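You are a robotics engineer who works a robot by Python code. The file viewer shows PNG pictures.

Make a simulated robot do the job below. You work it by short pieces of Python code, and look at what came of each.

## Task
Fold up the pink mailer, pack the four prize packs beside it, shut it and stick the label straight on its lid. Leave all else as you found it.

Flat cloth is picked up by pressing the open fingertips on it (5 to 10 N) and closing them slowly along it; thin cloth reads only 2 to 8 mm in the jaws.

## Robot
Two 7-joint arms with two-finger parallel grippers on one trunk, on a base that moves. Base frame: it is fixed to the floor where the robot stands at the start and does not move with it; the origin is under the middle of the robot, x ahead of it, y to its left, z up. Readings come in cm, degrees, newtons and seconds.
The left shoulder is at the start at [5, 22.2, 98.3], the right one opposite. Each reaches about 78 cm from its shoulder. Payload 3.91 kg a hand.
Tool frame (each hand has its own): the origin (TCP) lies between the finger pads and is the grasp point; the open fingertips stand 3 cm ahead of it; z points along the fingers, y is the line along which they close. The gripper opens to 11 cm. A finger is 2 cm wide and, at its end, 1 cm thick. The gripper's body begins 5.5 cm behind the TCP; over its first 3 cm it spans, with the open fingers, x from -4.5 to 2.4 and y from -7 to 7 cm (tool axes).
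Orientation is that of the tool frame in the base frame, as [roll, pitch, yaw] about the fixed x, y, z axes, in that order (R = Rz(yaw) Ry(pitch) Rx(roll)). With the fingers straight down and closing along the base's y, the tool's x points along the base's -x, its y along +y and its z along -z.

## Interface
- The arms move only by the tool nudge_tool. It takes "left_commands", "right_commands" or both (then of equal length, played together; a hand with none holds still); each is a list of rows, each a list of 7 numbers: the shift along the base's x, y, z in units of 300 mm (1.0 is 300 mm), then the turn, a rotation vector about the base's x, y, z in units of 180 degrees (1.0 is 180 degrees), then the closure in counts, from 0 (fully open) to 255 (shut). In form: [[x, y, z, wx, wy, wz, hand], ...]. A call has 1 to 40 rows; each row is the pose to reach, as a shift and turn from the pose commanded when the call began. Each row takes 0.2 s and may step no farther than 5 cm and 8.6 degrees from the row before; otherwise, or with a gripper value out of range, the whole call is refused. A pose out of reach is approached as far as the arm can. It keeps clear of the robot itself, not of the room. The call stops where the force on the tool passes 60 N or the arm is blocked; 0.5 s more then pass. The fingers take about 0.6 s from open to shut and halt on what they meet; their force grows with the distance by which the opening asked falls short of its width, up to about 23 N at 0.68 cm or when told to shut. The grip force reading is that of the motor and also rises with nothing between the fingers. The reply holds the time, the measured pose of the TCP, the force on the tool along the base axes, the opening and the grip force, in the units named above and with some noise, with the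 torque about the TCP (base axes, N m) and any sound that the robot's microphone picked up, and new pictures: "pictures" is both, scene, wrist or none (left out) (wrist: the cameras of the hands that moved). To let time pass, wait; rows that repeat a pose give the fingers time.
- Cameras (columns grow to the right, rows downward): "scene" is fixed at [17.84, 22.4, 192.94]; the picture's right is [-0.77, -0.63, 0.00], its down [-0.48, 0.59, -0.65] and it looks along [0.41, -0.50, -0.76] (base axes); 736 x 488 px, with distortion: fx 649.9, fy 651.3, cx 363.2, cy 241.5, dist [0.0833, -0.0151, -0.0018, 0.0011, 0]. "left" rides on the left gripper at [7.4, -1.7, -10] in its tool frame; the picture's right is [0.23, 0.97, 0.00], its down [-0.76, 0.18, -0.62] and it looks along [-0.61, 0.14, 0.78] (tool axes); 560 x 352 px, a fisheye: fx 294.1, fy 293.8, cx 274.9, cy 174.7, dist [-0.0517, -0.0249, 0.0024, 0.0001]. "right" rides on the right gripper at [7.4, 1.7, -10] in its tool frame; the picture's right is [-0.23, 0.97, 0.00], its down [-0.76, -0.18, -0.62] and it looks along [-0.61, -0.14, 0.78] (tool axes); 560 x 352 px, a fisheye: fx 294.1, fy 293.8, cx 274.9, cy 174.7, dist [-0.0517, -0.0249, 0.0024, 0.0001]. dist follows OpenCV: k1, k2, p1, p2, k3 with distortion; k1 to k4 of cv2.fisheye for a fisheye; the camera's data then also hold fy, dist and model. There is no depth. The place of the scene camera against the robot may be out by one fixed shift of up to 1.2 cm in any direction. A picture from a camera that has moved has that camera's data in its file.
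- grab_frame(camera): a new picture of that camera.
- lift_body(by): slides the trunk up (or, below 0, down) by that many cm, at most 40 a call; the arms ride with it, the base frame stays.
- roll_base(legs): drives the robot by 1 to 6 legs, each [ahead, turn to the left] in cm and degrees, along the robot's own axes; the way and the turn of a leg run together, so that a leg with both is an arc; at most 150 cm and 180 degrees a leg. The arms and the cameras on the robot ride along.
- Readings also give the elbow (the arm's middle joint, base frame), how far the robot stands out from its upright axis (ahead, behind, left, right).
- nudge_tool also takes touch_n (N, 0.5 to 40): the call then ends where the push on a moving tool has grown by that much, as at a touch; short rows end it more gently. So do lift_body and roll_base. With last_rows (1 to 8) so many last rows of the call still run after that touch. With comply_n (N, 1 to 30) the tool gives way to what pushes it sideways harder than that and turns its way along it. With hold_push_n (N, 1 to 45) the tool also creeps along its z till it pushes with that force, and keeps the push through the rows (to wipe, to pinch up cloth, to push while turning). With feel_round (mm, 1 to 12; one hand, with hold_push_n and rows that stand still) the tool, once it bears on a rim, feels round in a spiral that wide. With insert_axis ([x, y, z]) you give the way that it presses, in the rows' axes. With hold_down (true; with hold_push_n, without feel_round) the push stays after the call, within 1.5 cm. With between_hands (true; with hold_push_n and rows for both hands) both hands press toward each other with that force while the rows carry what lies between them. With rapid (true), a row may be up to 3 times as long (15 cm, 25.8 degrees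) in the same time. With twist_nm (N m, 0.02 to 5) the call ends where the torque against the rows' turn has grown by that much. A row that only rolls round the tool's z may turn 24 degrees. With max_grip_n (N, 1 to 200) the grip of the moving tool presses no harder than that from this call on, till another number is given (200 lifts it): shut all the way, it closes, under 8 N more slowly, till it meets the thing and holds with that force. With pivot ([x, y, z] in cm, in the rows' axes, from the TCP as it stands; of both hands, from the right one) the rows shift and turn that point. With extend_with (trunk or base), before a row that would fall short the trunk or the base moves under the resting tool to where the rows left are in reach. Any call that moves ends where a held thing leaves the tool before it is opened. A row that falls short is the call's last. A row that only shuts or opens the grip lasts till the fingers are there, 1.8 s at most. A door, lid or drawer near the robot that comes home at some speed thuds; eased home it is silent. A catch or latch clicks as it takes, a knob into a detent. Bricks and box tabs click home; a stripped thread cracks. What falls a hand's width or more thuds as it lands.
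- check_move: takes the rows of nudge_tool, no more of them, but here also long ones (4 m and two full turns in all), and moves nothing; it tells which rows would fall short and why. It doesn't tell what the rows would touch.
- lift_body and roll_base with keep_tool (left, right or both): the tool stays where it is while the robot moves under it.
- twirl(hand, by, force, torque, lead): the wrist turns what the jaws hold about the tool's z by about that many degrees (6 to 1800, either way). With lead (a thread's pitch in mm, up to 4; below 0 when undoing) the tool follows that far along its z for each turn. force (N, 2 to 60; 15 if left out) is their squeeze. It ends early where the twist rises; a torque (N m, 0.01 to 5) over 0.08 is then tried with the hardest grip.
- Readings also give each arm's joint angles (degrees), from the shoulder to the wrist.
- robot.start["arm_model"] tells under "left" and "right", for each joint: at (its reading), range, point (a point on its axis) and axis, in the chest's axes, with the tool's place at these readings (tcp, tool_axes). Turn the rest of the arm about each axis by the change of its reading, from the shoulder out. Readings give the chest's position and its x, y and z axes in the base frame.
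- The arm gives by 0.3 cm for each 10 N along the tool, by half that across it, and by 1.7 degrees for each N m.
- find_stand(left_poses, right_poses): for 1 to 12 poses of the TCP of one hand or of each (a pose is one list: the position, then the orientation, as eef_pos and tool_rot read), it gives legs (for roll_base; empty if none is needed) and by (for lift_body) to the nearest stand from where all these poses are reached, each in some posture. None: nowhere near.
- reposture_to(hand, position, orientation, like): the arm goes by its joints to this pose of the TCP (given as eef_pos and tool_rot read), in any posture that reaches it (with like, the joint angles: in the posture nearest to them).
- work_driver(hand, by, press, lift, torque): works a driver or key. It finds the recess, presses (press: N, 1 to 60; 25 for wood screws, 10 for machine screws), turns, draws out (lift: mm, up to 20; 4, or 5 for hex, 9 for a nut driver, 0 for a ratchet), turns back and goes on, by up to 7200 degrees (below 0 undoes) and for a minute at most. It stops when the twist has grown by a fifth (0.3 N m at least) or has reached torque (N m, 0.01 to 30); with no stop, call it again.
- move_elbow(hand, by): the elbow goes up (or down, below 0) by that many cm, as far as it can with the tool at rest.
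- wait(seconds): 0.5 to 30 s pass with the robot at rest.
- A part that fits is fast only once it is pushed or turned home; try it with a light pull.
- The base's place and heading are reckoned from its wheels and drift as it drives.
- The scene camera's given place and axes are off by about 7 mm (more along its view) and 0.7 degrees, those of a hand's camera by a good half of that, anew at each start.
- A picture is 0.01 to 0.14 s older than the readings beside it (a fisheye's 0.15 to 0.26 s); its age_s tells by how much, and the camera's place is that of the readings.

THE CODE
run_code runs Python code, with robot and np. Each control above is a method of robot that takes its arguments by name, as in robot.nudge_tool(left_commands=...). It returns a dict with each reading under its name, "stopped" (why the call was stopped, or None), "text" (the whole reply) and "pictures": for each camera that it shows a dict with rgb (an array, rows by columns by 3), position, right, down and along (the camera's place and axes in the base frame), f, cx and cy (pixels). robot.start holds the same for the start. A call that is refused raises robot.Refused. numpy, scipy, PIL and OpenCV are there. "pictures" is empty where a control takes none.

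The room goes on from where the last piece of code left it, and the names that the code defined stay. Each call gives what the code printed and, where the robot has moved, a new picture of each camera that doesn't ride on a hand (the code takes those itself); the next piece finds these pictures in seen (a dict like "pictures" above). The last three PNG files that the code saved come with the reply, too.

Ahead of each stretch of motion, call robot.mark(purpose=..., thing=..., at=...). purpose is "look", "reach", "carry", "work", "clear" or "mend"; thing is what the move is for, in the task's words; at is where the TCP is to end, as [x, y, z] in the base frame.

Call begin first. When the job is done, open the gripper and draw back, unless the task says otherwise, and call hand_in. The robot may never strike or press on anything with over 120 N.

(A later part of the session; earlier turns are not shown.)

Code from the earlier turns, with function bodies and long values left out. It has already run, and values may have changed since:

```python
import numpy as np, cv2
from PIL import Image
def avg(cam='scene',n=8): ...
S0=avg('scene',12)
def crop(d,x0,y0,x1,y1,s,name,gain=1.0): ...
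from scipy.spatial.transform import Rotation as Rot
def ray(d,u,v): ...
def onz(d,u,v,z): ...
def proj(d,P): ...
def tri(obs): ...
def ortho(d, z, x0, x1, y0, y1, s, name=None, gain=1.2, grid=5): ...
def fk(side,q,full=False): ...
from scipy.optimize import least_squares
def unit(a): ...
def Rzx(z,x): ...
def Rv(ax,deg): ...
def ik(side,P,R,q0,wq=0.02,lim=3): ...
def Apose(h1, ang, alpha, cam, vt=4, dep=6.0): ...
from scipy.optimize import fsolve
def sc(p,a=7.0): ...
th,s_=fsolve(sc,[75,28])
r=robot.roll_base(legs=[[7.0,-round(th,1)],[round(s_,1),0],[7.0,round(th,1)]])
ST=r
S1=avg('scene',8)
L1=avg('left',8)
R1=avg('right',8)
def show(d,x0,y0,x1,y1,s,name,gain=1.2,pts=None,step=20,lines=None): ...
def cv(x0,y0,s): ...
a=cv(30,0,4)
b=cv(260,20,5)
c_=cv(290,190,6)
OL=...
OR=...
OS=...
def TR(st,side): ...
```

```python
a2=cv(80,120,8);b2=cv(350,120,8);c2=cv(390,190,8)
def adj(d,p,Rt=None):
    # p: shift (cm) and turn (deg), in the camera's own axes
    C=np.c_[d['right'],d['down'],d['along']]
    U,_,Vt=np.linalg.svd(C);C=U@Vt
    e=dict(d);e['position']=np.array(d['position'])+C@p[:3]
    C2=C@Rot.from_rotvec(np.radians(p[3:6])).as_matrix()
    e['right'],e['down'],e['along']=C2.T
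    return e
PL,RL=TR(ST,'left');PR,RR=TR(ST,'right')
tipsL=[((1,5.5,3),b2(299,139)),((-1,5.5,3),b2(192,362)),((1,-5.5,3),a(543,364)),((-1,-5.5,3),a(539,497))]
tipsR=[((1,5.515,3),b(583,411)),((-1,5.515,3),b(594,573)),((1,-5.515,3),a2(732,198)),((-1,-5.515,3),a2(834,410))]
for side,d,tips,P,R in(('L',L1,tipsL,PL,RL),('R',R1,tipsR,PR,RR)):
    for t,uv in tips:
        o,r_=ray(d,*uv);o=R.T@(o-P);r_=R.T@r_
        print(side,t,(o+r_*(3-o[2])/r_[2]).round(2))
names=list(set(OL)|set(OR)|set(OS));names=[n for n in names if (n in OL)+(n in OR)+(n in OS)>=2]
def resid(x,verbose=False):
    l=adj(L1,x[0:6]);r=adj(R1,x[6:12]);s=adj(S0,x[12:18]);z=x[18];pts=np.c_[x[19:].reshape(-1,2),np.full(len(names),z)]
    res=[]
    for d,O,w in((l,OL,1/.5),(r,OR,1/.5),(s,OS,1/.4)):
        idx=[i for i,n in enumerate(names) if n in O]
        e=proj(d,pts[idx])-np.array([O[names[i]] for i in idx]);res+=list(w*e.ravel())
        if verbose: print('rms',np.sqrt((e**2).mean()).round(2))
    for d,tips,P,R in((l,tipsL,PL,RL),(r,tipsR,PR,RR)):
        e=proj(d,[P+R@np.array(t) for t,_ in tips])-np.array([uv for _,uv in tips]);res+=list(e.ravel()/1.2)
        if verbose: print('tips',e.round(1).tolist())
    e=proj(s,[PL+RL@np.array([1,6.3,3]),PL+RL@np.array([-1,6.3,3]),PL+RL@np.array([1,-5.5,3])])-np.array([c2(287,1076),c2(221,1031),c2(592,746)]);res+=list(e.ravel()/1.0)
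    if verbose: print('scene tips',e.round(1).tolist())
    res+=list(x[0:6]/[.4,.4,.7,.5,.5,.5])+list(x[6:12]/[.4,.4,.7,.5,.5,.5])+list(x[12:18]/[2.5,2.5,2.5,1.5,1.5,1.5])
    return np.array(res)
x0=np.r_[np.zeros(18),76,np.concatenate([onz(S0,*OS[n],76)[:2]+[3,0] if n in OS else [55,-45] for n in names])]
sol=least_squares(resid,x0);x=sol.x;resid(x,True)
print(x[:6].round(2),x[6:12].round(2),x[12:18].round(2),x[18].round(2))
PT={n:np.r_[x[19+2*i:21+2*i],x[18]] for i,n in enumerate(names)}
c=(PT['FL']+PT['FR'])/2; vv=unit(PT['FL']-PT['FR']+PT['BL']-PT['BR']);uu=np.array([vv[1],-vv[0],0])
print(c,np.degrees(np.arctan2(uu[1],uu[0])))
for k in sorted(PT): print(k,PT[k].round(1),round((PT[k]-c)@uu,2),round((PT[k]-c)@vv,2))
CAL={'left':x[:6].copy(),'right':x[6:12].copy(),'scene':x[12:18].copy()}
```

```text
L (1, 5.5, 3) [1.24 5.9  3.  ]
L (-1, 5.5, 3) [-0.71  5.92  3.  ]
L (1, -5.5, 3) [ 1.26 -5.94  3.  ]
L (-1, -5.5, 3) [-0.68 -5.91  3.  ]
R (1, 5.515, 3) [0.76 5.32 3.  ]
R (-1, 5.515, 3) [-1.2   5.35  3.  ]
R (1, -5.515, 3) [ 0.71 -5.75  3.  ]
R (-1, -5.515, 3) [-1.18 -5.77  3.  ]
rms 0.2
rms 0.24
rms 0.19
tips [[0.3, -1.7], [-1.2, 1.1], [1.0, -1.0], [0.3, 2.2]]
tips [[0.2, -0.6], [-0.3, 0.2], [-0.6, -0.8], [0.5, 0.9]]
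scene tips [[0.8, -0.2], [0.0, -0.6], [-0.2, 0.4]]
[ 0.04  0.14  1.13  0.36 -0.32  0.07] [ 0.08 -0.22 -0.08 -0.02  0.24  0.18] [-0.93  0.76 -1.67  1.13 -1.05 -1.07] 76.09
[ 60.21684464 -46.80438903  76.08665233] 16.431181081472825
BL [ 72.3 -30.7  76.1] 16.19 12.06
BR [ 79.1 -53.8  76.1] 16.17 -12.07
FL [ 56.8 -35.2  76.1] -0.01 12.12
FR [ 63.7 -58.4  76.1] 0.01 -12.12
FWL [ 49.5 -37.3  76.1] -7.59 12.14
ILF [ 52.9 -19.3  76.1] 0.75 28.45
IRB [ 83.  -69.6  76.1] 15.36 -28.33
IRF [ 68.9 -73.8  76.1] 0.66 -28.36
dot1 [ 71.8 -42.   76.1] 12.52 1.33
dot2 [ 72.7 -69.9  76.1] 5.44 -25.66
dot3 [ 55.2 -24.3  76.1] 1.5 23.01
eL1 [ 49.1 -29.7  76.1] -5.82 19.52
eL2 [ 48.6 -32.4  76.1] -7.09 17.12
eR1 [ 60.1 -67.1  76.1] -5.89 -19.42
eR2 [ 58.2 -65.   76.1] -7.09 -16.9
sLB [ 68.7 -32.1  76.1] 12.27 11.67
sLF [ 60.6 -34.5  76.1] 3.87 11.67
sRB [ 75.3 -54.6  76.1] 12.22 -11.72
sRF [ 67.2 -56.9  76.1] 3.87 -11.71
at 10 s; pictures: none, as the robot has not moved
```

```python
def cam(name,n=4):
    d=avg(name,n) if n>1 else robot.grab_frame(camera=name)['pictures'][name]
    return adj(d,CAL[name])
SC0=adj(S0,CAL['scene']);ZT=76.1
ortho(SC0,ZT,40,122,-105,25,11,'map.png')
print('edge',onz(SC0,*c_(1258,668),ZT-.15),onz(SC0,*c_(560,1499),ZT-.15),onz(SC0,587.5,192,ZT-.15))
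c5=cv(210,190,5)
for k,(u,v) in dict(H3L=(490,638),H3R=(714,277),H4L=(196,516),H4R=(424,188),dL1=(203,528),dL2=(172,650),dL3=(283,707),dL4=(420,685),dR1=(450,188),dR2=(547,113),dR3=(652,147),dR4=(712,235),tuckL=(80,440),tuckR=(300,160),SLB=(563,874),SLF=(920,1011),SRB=(933,210),SRF=(1245,314),EBLa=(563,847),EBLb=(443,803),EBLc=(443,752)).items():
    p=onz(SC0,*c5(u,v),ZT);print(k,round((p-c)@uu,2),round((p-c)@vv,2))
LC1=adj(L1,CAL['left'])
for k,(u,v) in dict(sp1=(1343,400),sp2=(1359,400),slot1=(1058,420),slot2=(1075,420),slotA=(1066,375),slotB=(1066,472),crease=(1087,420),ear0=(1322,297),tab=(1570,400),notch1=(610,98),notch2=(680,88),H3=(1052,881),H3m=(800,880),H2m=(800,737),H1m=(800,323),eB=(1075,866)).items():
    p=onz(LC1,*a(u,v),ZT);print(k,round((p-c)@uu,2),round((p-c)@vv,2))
```

```text
edge [ 50.95339076 -60.30688587  75.95      ] [ 49.93110629 -18.60204565  75.95      ] [  52.95473784 -103.86368201   75.95      ]
H3L 24.03 11.27
H3R 23.95 -11.65
H4L 39.15 10.84
H4R 39.36 -11.01
dL1 38.52 11.29
dL2 36.33 17.5
dL3 30.46 18.08
dL4 25.64 14.68
dR1 38.2 -11.54
dR2 36.18 -18.04
dR3 30.37 -18.11
dR4 25.18 -14.05
tuckL 46.22 9.28
tuckR 45.83 -10.13
SLB 15.83 20.41
SLF 0.04 20.07
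SRB 16.04 -19.97
SRF 0.05 -19.92
EBLa 16.4 19.28
EBLb 21.94 19.46
EBLc 23.13 17.26
sp1 3.05 20.43
sp2 3.03 20.97
slot1 3.75 11.44
slot2 3.77 11.96
slotA 2.25 11.7
slotB 5.57 11.68
crease 3.77 12.33
ear0 -0.39 19.45
tab 2.63 28.66
notch1 -7.6 -1.02
notch2 -7.57 1.09
H3 24.09 11.19
H3m 23.74 0.81
H2m 16.04 1.92
H1m 0.16 3.86
eB 23.24 12.12
at 10 s; pictures: map.png
```

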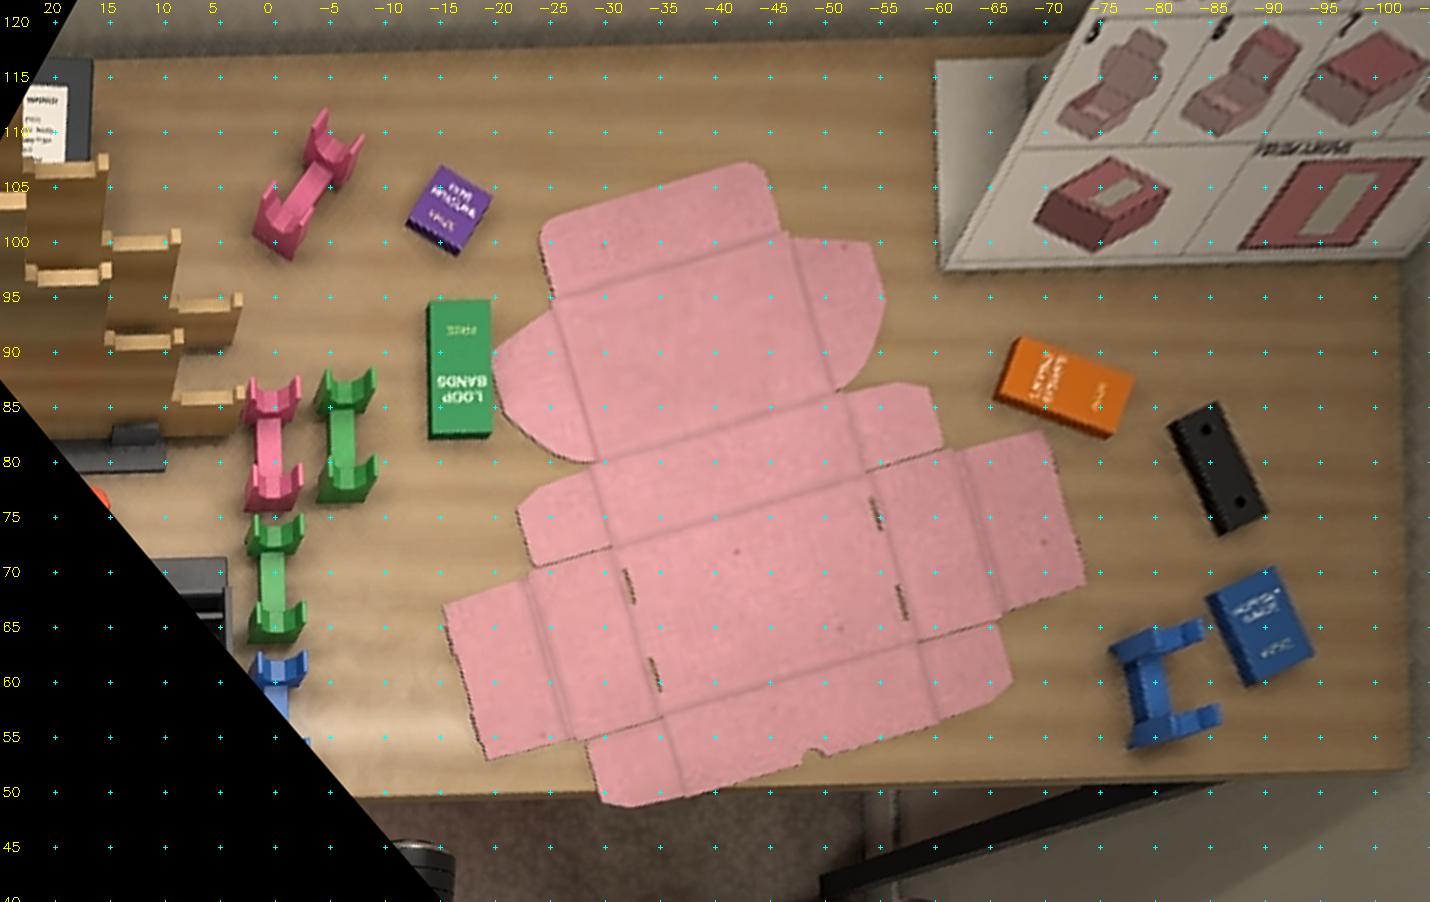

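```python
from scipy.spatial.transform import Slerp
CMD={}
def sync(st,sides=('left','right')):
    for s in sides:
        P,R=TR(st,s);g=CMD[s][2] if s in CMD else 11.0
        CMD[s]=(P,R,g)
sync(ST)
def cnt(op): return float(np.clip(255*(1-op/11.0),0,255))
def seg_n(a,b,vs,ws,gs=3.0):
    return max(np.linalg.norm(b[0]-a[0])/vs,np.degrees(Rot.from_matrix(b[1]@a[1].T).magnitude())/ws,abs(b[2]-a[2])/gs,1e-6)
def lerp(a,b,t):
    rv=Rot.from_matrix(b[1]@a[1].T).as_rotvec()
    return (a[0]+(b[0]-a[0])*t,Rot.from_rotvec(rv*t).as_matrix()@a[1],a[2]+(b[2]-a[2])*t)
def plen(start,wps,vs,ws):
    w=[start]+list(wps);return np.r_[0,np.cumsum([seg_n(w[i],w[i+1],vs,ws) for i in range(len(wps))])]
def sample(start,wps,n,vs,ws,ease=True):
    w=[start]+list(wps);L=plen(start,wps,vs,ws);out=[]
    for k in range(1,n+1):
        t=k/n
        if ease and n>=4: t=t-0.35*np.sin(2*np.pi*t)/(2*np.pi)
        s=t*L[-1];i=min(np.searchsorted(L,s,side='right')-1,len(wps)-1)
        out.append(lerp(w[i],w[i+1],min(1,(s-L[i])/(L[i+1]-L[i]))))
    return out
def torows(start,poses):
    return [[*((p[0]-start[0])/30.0).round(5),*(Rot.from_matrix(p[1]@start[1].T).as_rotvec()/np.pi).round(5),round(cnt(p[2]))] for p in poses]
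def plan(left=None,right=None,vs=3.0,ws=6.0,n=None,ease=True,hold=0):
    W={s:w for s,w in(('left',left),('right',right)) if w}
    if n is None: n=int(np.ceil(max(plen(CMD[s],W[s],vs,ws)[-1] for s in W)))
    out={s:sample(CMD[s],W[s],n,vs,ws,ease) for s in W}
    return {s:p+[p[-1]]*hold for s,p in out.items()}
def chk(pl):
    r=robot.check_move(**{s+'_commands':[[float(x) for x in r_] for r_ in torows(CMD[s],p)] for s,p in pl.items()});print(r['text']);return r
def brief(r,sides=('left','right')):
    print('t',r['t'],'stopped:',r['stopped'])
    for s in sides:
        print(' ',s,'pos',r[s+'_eef_pos'],'rot',r[s+'_tool_rot'],'F',r[s+'_wrist_force'],'T',r[s+'_ft_torque'],'open',r[s+'_opening'],'grip',r[s+'_gripper_force'],'\n     q',r[s+'_joint angles'],'elbow',r[s+'_elbow'])
    known=('t:','left_','right_','trunk','robot x','stands','chest')
    for ln in r['text'].split('\n'):
        if not ln.startswith(known): print('  >>',ln)
def run(pl,quiet=False,**kw):
    global ST
    n=len(next(iter(pl.values())))
    for i0 in range(0,n,40):
        sub={s:p[i0:i0+40] for s,p in pl.items()}
        r=robot.nudge_tool(**{s+'_commands':[[float(x) for x in r_] for r_ in torows(CMD[s],p)] for s,p in sub.items()},**kw)
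        ST=r
        for s,p in sub.items(): CMD[s]=p[-1]
        if r['stopped'] or 'hold_push_n' in kw or 'comply_n' in kw: sync(r,sub.keys())
        if r['stopped']: break
    if not quiet: brief(r)
    for s in pl:
        P,R=TR(r,s);e=P-CMD[s][0];ea=np.degrees(Rot.from_matrix(R@CMD[s][1].T).as_rotvec())
        if not quiet or np.linalg.norm(e)>.5: print('  err',s,e.round(2),ea.round(1))
    return r
def go(left=None,right=None,vs=3.0,ws=6.0,n=None,ease=True,hold=0,quiet=False,**kw):
    return run(plan(left,right,vs,ws,n,ease,hold),quiet,**kw)
V=np.array([0,1.,0]);U=np.array([1.,0,0]);Z=np.array([0,0,1.])
def wn(ang):
    a=np.radians(ang);return np.array([-np.cos(a),0,np.sin(a)]),np.array([np.sin(a),0,np.cos(a)])
AL=30
def RA(ang,al=AL):
    w,n=wn(ang);return Rzx(-(w*np.cos(np.radians(al))+V*np.sin(np.radians(al))),-V)
def hook(o,th,ang,cw,op,vt=3,back=0):
    w,n=wn(ang);E=o+7.7*wn(th)[0]+V*vt
    return (E-cw*w+n*op/2-U*back,RA(ang),op)
def tilt(o,phi,ang,dep=6.5,vt=3,W=16.0):
    h1=o+U*W+W*wn(phi)[0]
    return (h1+wn(ang)[0]*dep+V*vt,RA(ang),0)
for x0 in (43.5,45.5,47.5):
    o=np.array([x0,-39.3,ZT]);print('=== x0',x0)
    h=hook(o,0,72,-.7,9.5,back=1.5)
    wp=[(h[0]+Z*7,h[1],h[2]),h,hook(o,0,72,-.7,9.5),hook(o,35,72,-.7,5),hook(o,72,72,1.2,1),tilt(o,35,90),tilt(o,70,95),tilt(o,100,105),tilt(o,115,112),tilt(o,128,120)]
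    chk({'left':wp})
```

```text
=== x0 43.5
left hand would fall short: row 1, 2, 3, 4, 5, 6 (row 1: joint 4 at its end (1 is at the shoulder); short by 5.8 cm and 24.0 degrees; another posture of the arm reaches the last pose; with extend_with the robot looks for a place from which the rows are in reach)
=== x0 45.5
left hand would fall short: row 1, 2, 3, 4, 5, 10 (row 1: joint 4 at its end (1 is at the shoulder); short by 4.4 cm and 20.0 degrees; no clear posture reaches the last pose from here; it does with the base 10.0 cm ahead and 0.0 to the left; it does with the tool turned by [7.0, -26.0, 13.0] degrees about the base axes; with extend_with the robot looks for a place from which the rows are in reach)
=== x0 47.5
left hand would fall short: row 1, 2, 4, 10 (row 1: joint 4 at its end (1 is at the shoulder); short by 2.8 cm and 13.0 degrees; no clear posture reaches the last pose from here; it does with the base 10.0 cm ahead and 0.0 to the left; it does with the tool turned by [7.0, -26.0, 13.0] degrees about the base axes; with extend_with the robot looks for a place from which the rows are in reach)
at 10 s; pictures: scene
```

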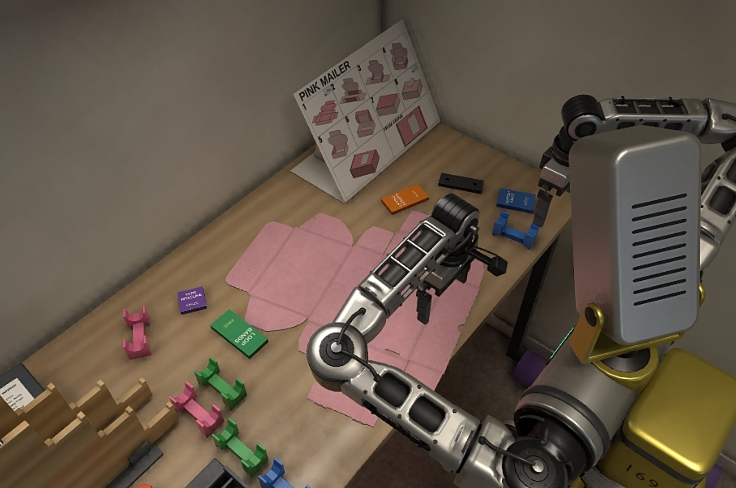

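```python
def shoulder(side,st=None):
    st=st or ST;C=np.array(st['chest axes']).T;return np.array(st['chest position'])+C@np.array([5,22.22 if side=='left' else -22.22,0])
def wrist(p): return p[0]-19*p[1][:,2]
def Bpose(tip,tilt_deg,op=0,yaw=0,side=1):
    # right hand (side=1) leans out to the right and points left; camera on top
    t=np.radians(tilt_deg);d=Rv(Z,yaw)@np.array([0,side*np.sin(t),-np.cos(t)]);x=Rv(Z,yaw)@np.array([0,side*np.cos(t),np.sin(t)])
    return (np.array(tip,float)-3*d,Rzx(d,x),op)
def shift(wp,d): return [(p[0]+np.array(d,float),p[1],p[2]) for p in wp]
for x0,dz in ((47.5,0),(45.5,8),(47.5,8),(45.5,12),(43.5,12),(49.5,5)):
    o=np.array([x0,-39.3,ZT]);print('=== x0',x0,'dz',dz)
    h=hook(o,0,72,-.7,9.5,back=1.5)
    wp=shift([(h[0]+Z*3,h[1],h[2]),h,hook(o,0,72,-.7,9.5),hook(o,35,72,-.7,5),hook(o,72,72,1.2,1),tilt(o,35,90),tilt(o,70,95),tilt(o,100,105),tilt(o,115,112),tilt(o,128,120)],[0,0,-dz])
    print([round(float(np.linalg.norm(wrist(p)-shoulder('left'))),1) for p in wp])
    chk({'left':wp})
    wb=shift([(c+9*uu-8*vv+Z*3,Rzx(-Z,vv),11),(o+12*U-8*V+Z*3,Rzx(-Z,V),11),Bpose(o+[28,-12.2,.6],35),Bpose(o+[28,-33,8],50),Bpose(o+[18,-17,3],55),Bpose(o+[-2,-17,3],55)],[0,0,-dz])
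    print([round(float(np.linalg.norm(wrist(p)-shoulder('right'))),1) for p in wb])
    chk({'right':wb})
```

```text
=== x0 47.5 dz 0
[21.4, 23.1, 24.0, 21.5, 23.2, 29.3, 38.8, 50.4, 56.7, 62.4]
left hand would fall short: row 1, 4, 10 (row 1: joint 4 at its end (1 is at the shoulder); short by 1.3 cm and 5.0 degrees; no clear posture reaches the last pose from here; it does with the base 10.0 cm ahead and 0.0 to the left; it does with the tool turned by [7.0, -26.0, 13.0] degrees about the base axes; with extend_with the robot looks for a place from which the rows are in reach)
[48.3, 38.4, 52.9, 59.8, 46.6, 30.4]
right hand would fall short: row 1, 2, 3, 4, 5, 6 (row 1: joint 1, 2 at its end (1 is at the shoulder); short by 7.9 cm and 15.0 degrees; another posture of the arm reaches the last pose; with extend_with the robot looks for a place from which the rows are in reach)
=== x0 45.5 dz 8
[25.5, 27.8, 28.5, 25.3, 26.4, 28.6, 36.5, 48.2, 54.8, 60.9]
left hand would fall short: row 2, 7, 8, 9, 10 (row 2: the arm would meet the robot's body; short by 1.0 cm and 0.0 degrees; no clear posture reaches the last pose from here; it does with the base 10.0 cm ahead and 0.0 to the left; it does with the tool turned by [7.0, -26.0, 13.0] degrees about the base axes; with extend_with the robot looks for a place from which the rows are in reach)
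[50.5, 39.5, 53.6, 60.0, 48.3, 34.2]
right hand would fall short: row 1, 2, 3, 4, 5, 6 (row 1: joint 1, 2 at its end (1 is at the shoulder); short by 12.6 cm and 22.0 degrees; another posture of the arm reaches the last pose; with extend_with the robot looks for a place from which the rows are in reach)
=== x0 47.5 dz 8
[26.5, 28.7, 29.5, 26.3, 27.6, 30.3, 38.4, 50.1, 56.7, 62.8]
left hand would fall short: row 7, 8, 9, 10 (row 7: joint 7 at its end (1 is at the shoulder); short by 10.2 cm and 6.0 degrees; no clear posture reaches the last pose from here; it does with the base 10.0 cm ahead and 0.0 to the left; it does with the tool turned by [7.0, -26.0, 13.0] degrees about the base axes; with extend_with the robot looks for a place from which the rows are in reach)
[50.5, 41.2, 55.5, 61.6, 49.9, 35.4]
right hand would fall short: row 1, 2, 3, 4, 5, 6 (row 1: joint 1, 2 at its end (1 is at the shoulder); short by 12.6 cm and 22.0 degrees; another posture of the arm reaches the last pose; with extend_with the robot looks for a place from which the rows are in reach)
=== x0 45.5 dz 12
[28.6, 31.1, 31.7, 28.3, 29.2, 29.9, 36.9, 48.5, 55.2, 61.5]
left hand would fall short: row 1, 2, 3, 4, 10 (row 1: joint 5 at its end (1 is at the shoulder); short by 1.9 cm and 5.0 degrees; no clear posture reaches the last pose from here; it does with the base 10.0 cm ahead and 0.0 to the left; it does with the tool turned by [7.0, -26.0, 13.0] degrees about the base axes; with extend_with the robot looks for a place from which the rows are in reach)
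[52.1, 41.5, 55.3, 61.3, 50.4, 37.2]
right hand would fall short: row 1, 2, 3, 4, 5, 6 (row 1: joint 1, 2 at its end (1 is at the shoulder); short by 15.3 cm and 24.0 degrees; another posture of the arm reaches the last pose; with extend_with the robot looks for a place from which the rows are in reach)
=== x0 43.5 dz 12
[27.8, 30.3, 30.9, 27.5, 28.2, 28.3, 35.1, 46.6, 53.3, 59.6]
left hand would fall short: row 1, 2, 3, 4, 5, 10 (row 1: the arm would meet the robot's body; short by 3.8 cm and 10.0 degrees; the last pose is in reach with the trunk moved by -5.0 cm; with extend_with the robot looks for a place from which the rows are in reach)
[52.1, 39.9, 53.6, 59.7, 48.9, 36.2]
right hand would fall short: row 1, 2, 3, 4, 5, 6 (row 1: joint 1, 2 at its end (1 is at the shoulder); short by 15.3 cm and 24.0 degrees; the last pose is in reach with the trunk moved by -5.0 cm; with extend_with the robot looks for a place from which the rows are in reach)
=== x0 49.5 dz 5
[25.6, 27.6, 28.5, 25.6, 27.1, 31.5, 40.2, 52.0, 58.5, 64.5]
left hand would fall short: row 10 (row 10: the arm is stretched; short by 4.4 cm and 8.0 degrees; no clear posture reaches the last pose from here; it does with the base 20.0 cm ahead and 0.0 to the left; with extend_with the robot looks for a place from which the rows are in reach)
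[49.5, 41.7, 56.3, 62.5, 50.2, 34.7]
right hand would fall short: row 1, 2, 3, 4, 5, 6 (row 1: joint 1, 2 at its end (1 is at the shoulder); short by 10.7 cm and 20.0 degrees; another posture of the arm reaches the last pose; with extend_with the robot looks for a place from which the rows are in reach)
at 10 s; pictures: scene
```

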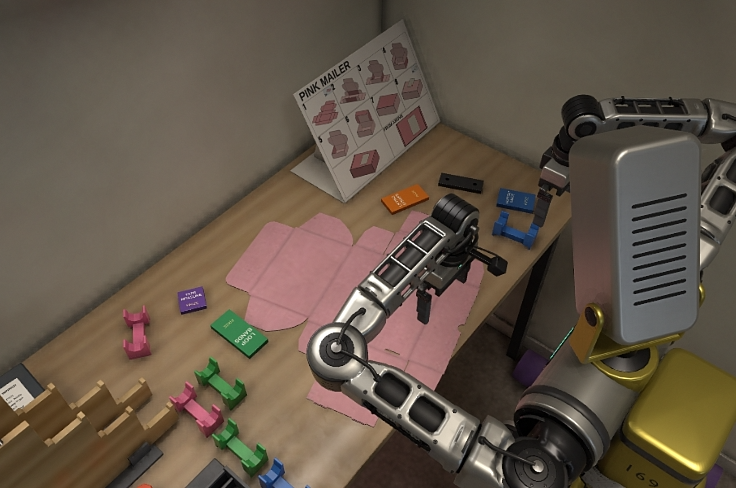

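```python
def tochest(P,R,st=None):
    st=st or ST;C=np.array(st['chest axes']).T;return C.T@(P-np.array(st['chest position'])),C.T@R
def fkw(side,q,st=None):
    st=st or ST;C=np.array(st['chest axes']).T;c0=np.array(st['chest position']);P,R,pts,_=fk(side,q,True);return c0+C@P,C@R,c0+pts@C.T
def ikw(side,p,q0,**k):
    P,R=tochest(p[0],p[1]);q,e,a_,_=ik(side,P,R,np.array(q0,float),**k);return q,e,a_,fkw(side,q)[2]
qR=np.array(ST['right_joint angles'])
tgt=(c+9*uu-8*vv+Z*14+np.array([-4,-5,0]),Rzx(-Z,vv),11);print(tgt[0])
for seed in ([60,40,70,70,100,60,20],[60,40,70,70,-80,-60,-160],[60,40,70,70,100,-60,20],[60,40,70,70,-100,60,20],[60,40,-70,70,100,60,20],[60,40,-70,70,-100,60,-20],[60,40,-70,70,80,-60,160],[60,40,-70,70,100,-60,-100],[60,40,70,70,100,-60,-100]):
    q,e,a_,pts=ikw('right',tgt,seed)
    print(seed,q.round(0),round(e,2),round(a_,1),'elbow',pts[3].round(0))
```

```text
[ 67.11219413 -56.93189909  90.08665233]
[60, 40, 70, 70, 100, 60, 20] [128. -20. 144. 108.  83.  57. 169.] 5.62 25.2 elbow [ 48. -50. 124.]
[60, 40, 70, 70, -80, -60, -160] [ 122.  -20.  144.   82. -128.  -71.   38.] 3.7 10.8 elbow [ 49. -50. 122.]
[60, 40, 70, 70, 100, -60, 20] [  65.   37.  -53.   94.   71. -112.  122.] 0.02 0.1 elbow [ 48. -76.  99.]
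[60, 40, 70, 70, -100, 60, 20] [  37.  -20.   13.   99.  -32. -112.   54.] 5.41 18.2 elbow [ 43. -49.  87.]
[60, 40, -70, 70, 100, 60, 20] [ 115.   38. -124.   94.  109.  -72.  122.] 0.01 0.1 elbow [ 47. -76. 117.]
[60, 40, -70, 70, -100, 60, -20] [ 84.  44. -79.  94. -94.  97. -55.] 0.0 0.0 elbow [ 48. -78. 106.]
[60, 40, -70, 70, 80, -60, 160] [ 84.  44. -79.  94.  86. -97. 125.] 0.0 0.0 elbow [ 48. -78. 106.]
[60, 40, -70, 70, 100, -60, -100] [ 128.   29. -144.  124.   67.  -49. -169.] 5.65 33.3 elbow [ 47. -72. 123.]
[60, 40, 70, 70, 100, -60, -100] [  37.  -20.   13.   99.  -32. -112.   54.] 5.41 18.2 elbow [ 43. -49.  87.]
at 10 s; pictures: none, as the robot has not moved
```

```python
o=np.array([48.5,-39.3,ZT])
seq={'press':(c+9*uu-8*vv+Z*3,Rzx(-Z,vv),11),'dragged':(o+9*U-8*V+Z*3,Rzx(-Z,V),11),'flap':Bpose(o+[28,-12.2,.6],35),'out':Bpose(o+[20,-30,8],50)}
o2=np.array([53,-39.3,ZT])
seq.update({'earB0':Bpose(o2+[18,-17,3],55),'earB1':Bpose(o2+[11,-9,3],55,yaw=-20),'earF0':Bpose(o2+[-2,-17,3],55),'earF1':Bpose(o2+[5,-9,3],55,yaw=10),'under':Bpose(o2+[8,-27,1],55),
'roll':(o2+[8,-10,10],Rzx(-Z,-U),11),'blue':(np.array([64,-88,79.]),Rzx(-Z,[-1,-.4,0]),8)})
for q0 in ([84,44,-79,94,-94,97,-55],[84,44,-79,94,86,-97,125]):
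    q=np.array(q0,float);print('branch',q0)
    for t in np.linspace(0,1,6):
        P,R,pts=fkw('right',qR+(q-qR)*t);print('   path',P.round(0),R[:,2].round(1),'elbow',pts[3].round(0))
    for k,p in seq.items():
        q,e,a_,pts=ikw('right',p,q);print(' ',k,q.round(0),round(e,1),round(a_,1),'elbow',pts[3].round(0))
```

```text
branch [84, 44, -79, 94, -94, 97, -55]
   path [ 49. -69. 103.] [-0.  0. -1.] elbow [ 25. -86. 121.]
   path [ 66. -76. 108.] [ 0.8  0.  -0.6] elbow [ 25. -89. 114.]
   path [ 72. -74. 116.] [1.  0.2 0.1] elbow [ 28. -89. 107.]
   path [ 70. -60. 115.] [0.6 0.8 0.2] elbow [ 34. -87. 103.]
   path [ 66. -50. 100.] [ 0.1  0.9 -0.4] elbow [ 41. -83. 103.]
   path [ 67. -57.  90.] [ 0. -0. -1.] elbow [ 48. -78. 106.]
  press [  75.   30.  -85.   77. -102.   85.  -58.] 0.0 0.0 elbow [ 51. -72. 101.]
  dragged [  69.   36.  -85.  111. -108.   89.  -14.] 0.0 0.0 elbow [ 49. -75.  99.]
  flap [ 63.  30. -61.  55. -84.  77. -74.] 0.0 0.1 elbow [ 49. -72.  97.]
  out [ 54.  57. -48.  62. -61.  91. -91.] 0.0 0.0 elbow [ 40. -83.  99.]
  earB0 [ 50.  45. -51.  65. -63.  77. -86.] 0.0 0.0 elbow [ 43. -79.  95.]
  earB1 [ 34.  58. -52. 108. -84.  40. -45.] 0.0 0.1 elbow [ 36. -84.  94.]
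  earF0 [ 19.  81. -48. 116. -50.  49. -88.] 0.0 0.1 elbow [ 28. -89. 103.]
  earF1 [ 41.  55. -56. 100. -64.  64. -76.] 0.0 0.0 elbow [ 38. -83.  95.]
  under [ 34.  67. -49.  79. -49.  75. -99.] 0.0 0.0 elbow [ 33. -86.  98.]
  roll [  74.   37.  -76.  107. -101.   98. -111.] 0.0 0.0 elbow [ 49. -75. 102.]
  blue [ 114.   69. -144.   90.  -95.   57. -169.] 2.4 16.2 elbow [ 37. -87. 111.]
branch [84, 44, -79, 94, 86, -97, 125]
   path [ 49. -69. 103.] [-0.  0. -1.] elbow [ 25. -86. 121.]
   path [ 51. -73. 100.] [ 0.1  0.2 -1. ] elbow [ 25. -89. 114.]
   path [ 55. -72.  96.] [ 0.   0.3 -1. ] elbow [ 28. -89. 107.]
   path [ 59. -68.  92.] [-0.   0.3 -0.9] elbow [ 34. -87. 103.]
   path [ 63. -62.  90.] [-0.   0.2 -1. ] elbow [ 41. -83. 103.]
   path [ 67. -57.  90.] [ 0. -0. -1.] elbow [ 48. -78. 106.]
  press [ 75.  30. -85.  77.  78. -85. 122.] 0.0 0.0 elbow [ 51. -72. 101.]
  dragged [ 66.  35. -82. 111.  70. -92. 165.] 0.0 0.0 elbow [ 48. -75.  98.]
  flap [ 62.  30. -58.  55.  94. -78. 106.] 0.0 0.1 elbow [ 49. -72.  96.]
  out [ 53.  57. -45.  62. 117. -92.  90.] 0.0 0.0 elbow [ 40. -83.  98.]
  earB0 [ 48.  44. -48.  65. 115. -78.  95.] 0.0 0.0 elbow [ 43. -79.  94.]
  earB1 [ 31.  56. -47. 108.  94. -43. 136.] 0.0 0.1 elbow [ 35. -83.  93.]
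  earF0 [ 14.  80. -42. 116. 128. -50.  93.] 0.0 0.1 elbow [ 28. -89. 102.]
  earF1 [ 38.  54. -52. 100. 114. -66. 105.] 0.0 0.0 elbow [ 37. -82.  94.]
  under [ 31.  66. -44.  79. 128. -76.  83.] 0.0 0.0 elbow [ 33. -86.  97.]
  roll [ 72.  37. -74. 107.  78. -99.  69.] 0.0 0.0 elbow [ 49. -75. 101.]
  blue [ 63.  71. -73.  72.  84. -80. -20.] 0.0 0.1 elbow [ 36. -87. 103.]
at 10 s; pictures: none, as the robot has not moved
```

```python
def eul(R): return [float(x) for x in Rot.from_matrix(R).as_euler('xyz',degrees=True)]
def mark(purpose,thing,at): robot.mark(purpose=purpose,thing=thing,at=[round(float(x),1) for x in at])
pp=c+4.5*uu-12*vv;Rp=Rzx(-Z,-uu)
tg=(pp+Z*11+np.array([-2,-2,0]),Rp,11)
q,e,a_,pts=ikw('right',tg,[80,44,-79,94,86,-97,50]);print(q.round(0),e,pts[3].round(0))
for t in np.linspace(0,1,6):
    P,R,pts=fkw('right',qR+(q-qR)*t);print('   path',P.round(0),R[:,2].round(1),'elbow',pts[3].round(0))
mark('reach','pink mailer',pp+Z*3)
r=robot.reposture_to(hand='right',position=[float(x) for x in tg[0]],orientation=eul(Rp),like=[float(x) for x in q]);ST=r;brief(r);sync(r,['right'])
o=np.array([48.5,-41.3,ZT]);ANG=73
h=hook(o,0,ANG,-.9,10.5,back=1.3)
pre=(h[0]+Z*3.6,h[1],h[2])
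pl=plan(left=[pre],right=[(pp+Z*4.5,Rp,11)])
chk(pl)
chk({'left':[pre,h,hook(o,0,ANG,-.9,10.5),hook(o,35,ANG,-.9,5),hook(o,ANG,ANG,1.2,1),tilt(o,35,90),tilt(o,60,95),tilt(o-U*6.5,100,105),tilt(o-U*6.5,128,120)]})
chk({'right':[(pp+Z*3,Rp,11),(o+4.5*U-12*V+3*Z,Rzx(-Z,-U),11),Bpose(o+[28,-12.2,.6],35),Bpose(o+[21.5,-12.2,.6],35),Bpose(o+[20,-30,8],50)]})
```

```text
[ 81.  48. -81.  98.  84. -93.  34.] 0.0012488822090879648 [ 46. -80. 105.]
   path [ 49. -69. 103.] [-0.  0. -1.] elbow [ 25. -86. 121.]
   path [ 51. -73. 100.] [ 0.   0.2 -1. ] elbow [ 25. -89. 114.]
   path [ 54. -73.  95.] [ 0.   0.3 -1. ] elbow [ 28. -89. 108.]
   path [ 58. -69.  91.] [-0.   0.3 -1. ] elbow [ 33. -88. 103.]
   path [ 62. -64.  88.] [-0.   0.2 -1. ] elbow [ 40. -84. 102.]
   path [ 66. -59.  87.] [ 0. -0. -1.] elbow [ 46. -80. 105.]
t 13.6 stopped: None
  left pos [53.23, -38.87, 99.8] rot [-180.0, -0.1, -178.7] F [0.1, -0.2, 0.3] T [-0.01, 0.01, 0.01] open 10.99 grip 0.0 
     q [97.0, 10.6, -76.4, 103.2, -79.7, 102.7, -85.5] elbow [52.66, -11.06, 111.9]
  right pos [65.86, -59.04, 87.03] rot [179.8, 0.2, -163.7] F [1.0, -0.1, -0.2] T [0.01, 0.02, 0.02] open 11.03 grip 0.0 
     q [80.0, 48.3, -80.0, 97.9, 83.8, -93.1, 33.7] elbow [45.56, -80.01, 104.85]
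every row is in reach
every row is in reach
every row is in reach
at 14 s; pictures: scene
```

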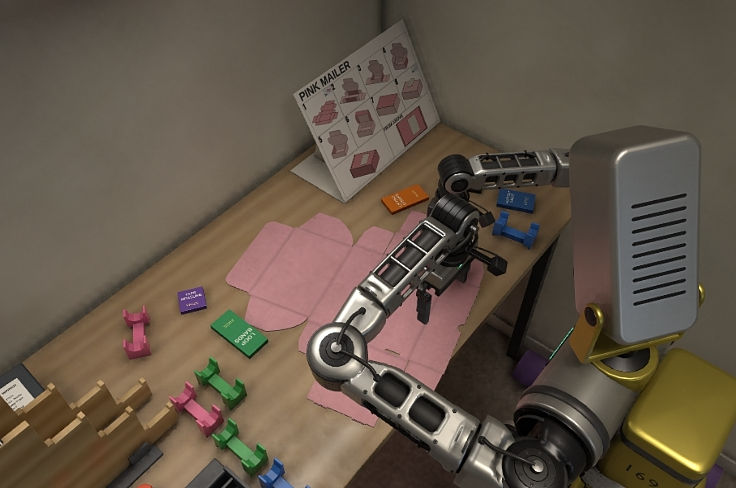

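```python
def snap(name,camn,s=2,gain=1.15,n=2,lines=None,pts=None):
    d=cam(camn,n);H_,W_=d['rgb'].shape[:2]
    L=[proj(d,np.concatenate([np.linspace(l[i],l[i+1],8) for i in range(len(l)-1)])) for l in lines] if lines else None
    show(d,0,0,W_,H_,s,name,gain,lines=L,pts=proj(d,pts) if pts is not None else None,step=40);return d
r=run(pl)
r=go(right=[(pp+Z*2.0,Rp,11)],vs=0.25,ease=False,touch_n=5)
dR=snap('a.png','right');dL=snap('b.png','left')
```

```text
t 17.6 stopped: None
  left pos [44.32, -38.41, 82.12] rot [-160.6, -28.6, -99.6] F [0.7, -0.5, 0.3] T [-0.02, -0.02, -0.02] open 10.46 grip 0.1 
     q [62.7, 30.3, -94.5, 141.0, -143.7, 73.1, 16.3] elbow [46.68, -1.37, 95.58]
  right pos [68.08, -56.95, 80.78] rot [-180.0, -0.3, -163.7] F [-0.2, -0.4, -0.1] T [-0.01, 0.0, -0.02] open 11.03 grip 0.1 
     q [75.6, 41.8, -84.3, 89.4, 79.5, -86.1, 32.4] elbow [47.59, -77.4, 102.52]
  >> left joints allow a turn about the tool's z of: [250.0, -210.0]
  >> right joints allow a turn about the tool's z of: [140.0, -200.0]
  err left [ 0.06 -0.11  0.02] [-0.  0. -0.]
  err right [0.15 0.09 0.19] [-0.1  0.3 -0.1]
t 19.7 stopped: stopped in row 8 (right hand): the force on the tool changed by as much as was asked; the commanded pose now lies on the row's line, as far along as the tool got
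  left pos [44.34, -38.41, 82.12] rot [-160.6, -28.6, -99.6] F [0.6, 0.0, 0.9] T [-0.01, 0.02, 0.01] open 10.46 grip 0.1 
     q [62.7, 30.3, -94.4, 141.0, -143.6, 73.1, 16.2] elbow [46.68, -1.37, 95.58]
  right pos [67.98, -57.17, 79.38] rot [-180.0, -0.3, -163.7] F [-0.2, -0.4, 0.8] T [0.0, 0.01, -0.01] open 11.03 grip 0.0 
     q [74.1, 41.4, -84.6, 88.6, 78.4, -84.8, 32.1] elbow [47.59, -77.08, 101.57]
  >> right joints allow a turn about the tool's z of: [140.0, -200.0]
  >> stopped in row 8 (right hand): the force on the tool changed by as much as was asked; the commanded pose now lies on the row's line, as far along as the tool got
  err right [0. 0. 0.] [0. 0. 0.]
at 20 s; pictures: scene, a.png, b.png
```

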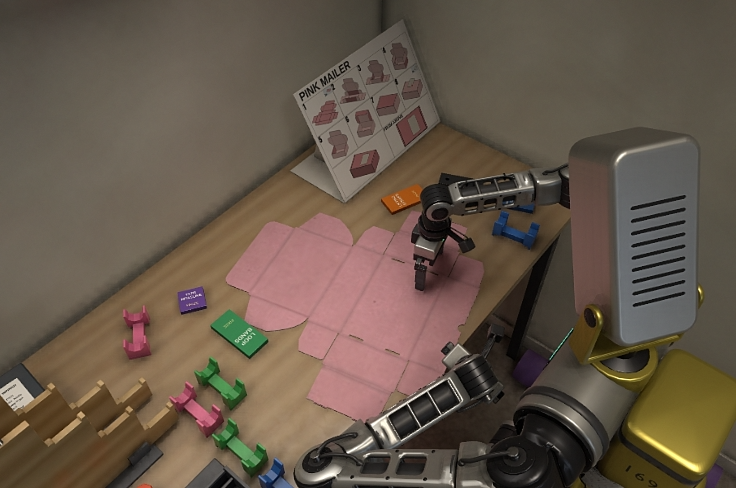

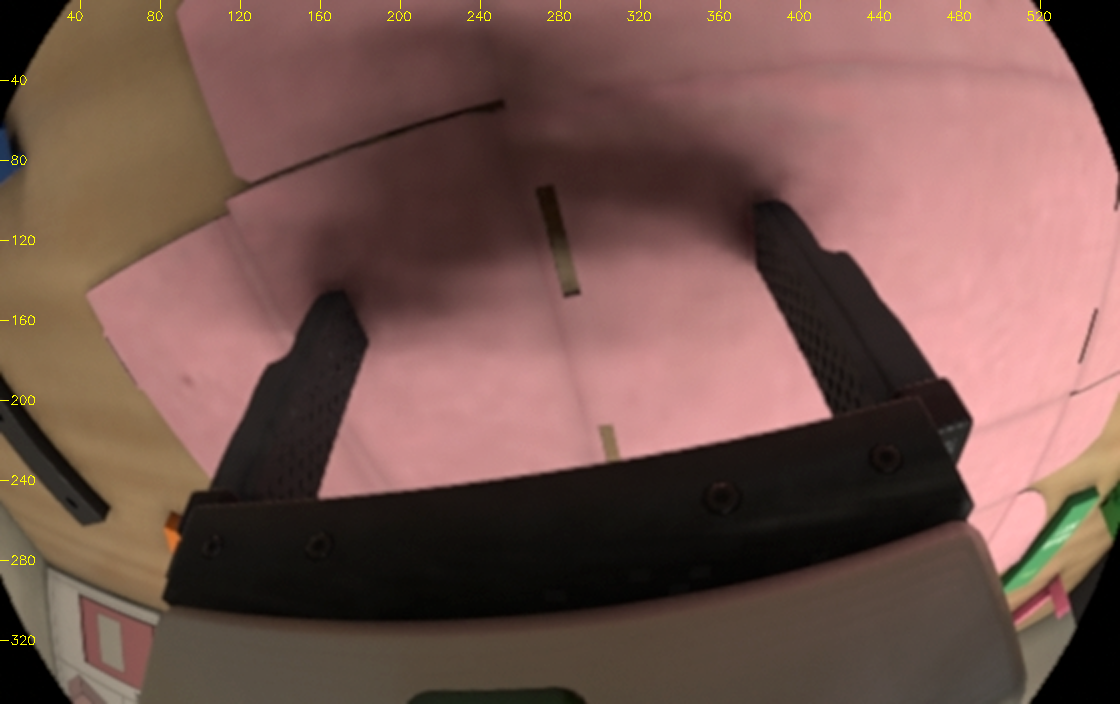

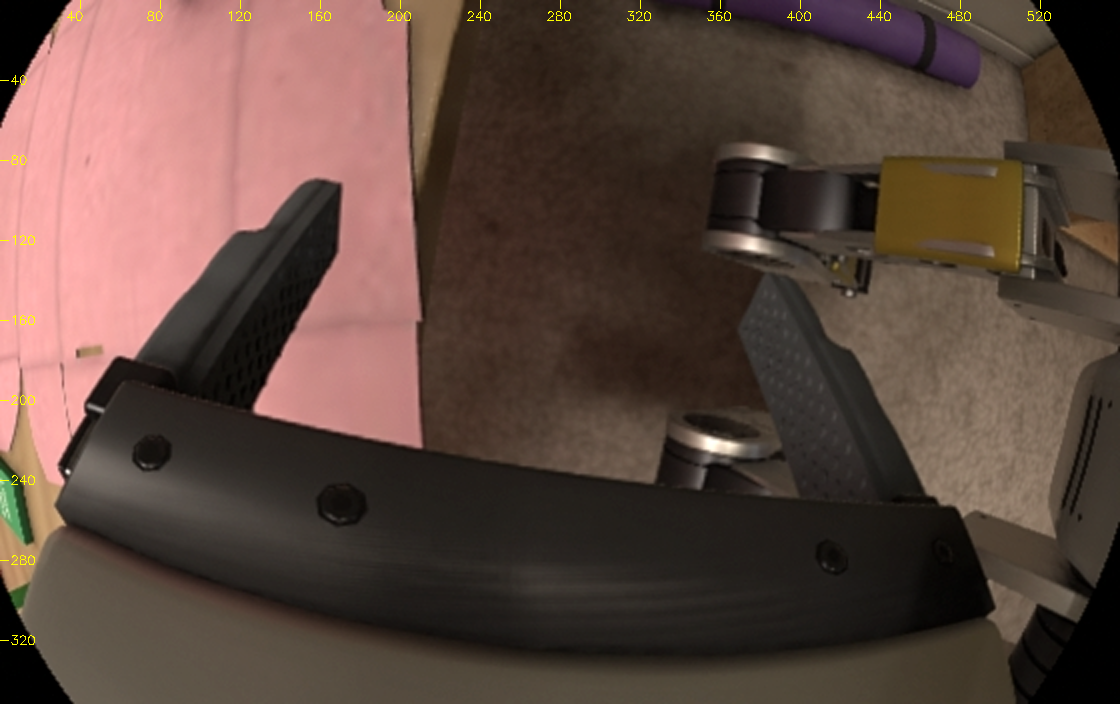

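```python
ZT=76.3;o=np.array([48.5,-41.3,ZT])
P0=CMD['right'][0];t_=np.array([53.05,-53.4,P0[2]])
mark('work','pink mailer',t_)
Rt=Rv(Z,-16.4)@CMD['right'][1]
pl=plan(right=[(t_,Rt,11)],vs=1.2,ws=2)
pl['right']=[CMD['right']]*3+pl['right']
r=run(pl,hold_push_n=10,hold_down=True)
def outline(o,yaw=0):
    pts=[(-7.6,12.1),(-7.1,17),(-5.85,19.45),(-.4,19.45),(-.4,12.2),(0.05,12.3),(0.05,20.1),(.7,20.2),(.7,28.35),(15.4,28.35),(15.4,20.2),(16.1,20.1),(16.1,12.3),(16.5,12.2),(16.5,19.45),(22,19.45),(23.2,17),(23.9,11.4),(25.4,14.4),(30.4,18.1),(36.3,18),(38.4,11.4),(39.3,11),(46.3,10)]
    pts=pts+[(u,-v) for u,v in pts[::-1]]+[pts[0]]
    R=Rv(Z,yaw);L=[[o+R@np.array([u,v,0]) for u,v in pts]]
    for u in(0.1,16.1,23.9,39.3): L.append([o+R@np.array([u,v,0]) for v in(-11.4,11.4)])
    return L
dS=snap('s.png','scene',lines=outline(o));dR=snap('a.png','right',lines=outline(o));dL=snap('b.png','left',lines=outline(o))
```

```text
t 23.3 stopped: None
  left pos [44.34, -38.4, 82.13] rot [-160.6, -28.6, -99.6] F [-0.3, 0.2, -0.8] T [0.01, 0.01, 0.03] open 10.46 grip 0.0 
     q [62.7, 30.3, -94.4, 141.0, -143.6, 73.1, 16.2] elbow [46.68, -1.37, 95.58]
  right pos [53.28, -53.13, 79.46] rot [179.9, 0.5, -179.6] F [4.3, 0.4, 9.2] T [0.09, -0.06, -0.05] open 10.95 grip 0.1 
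     q [66.9, 50.1, -84.4, 124.5, 70.5, -88.1, 74.8] elbow [44.09, -80.36, 99.61]
  >> right joints allow a turn about the tool's z of: [100.0, -250.0]
  err right [0. 0. 0.] [0. 0. 0.]
at 23 s; pictures: scene, s.png, a.png, b.png
```

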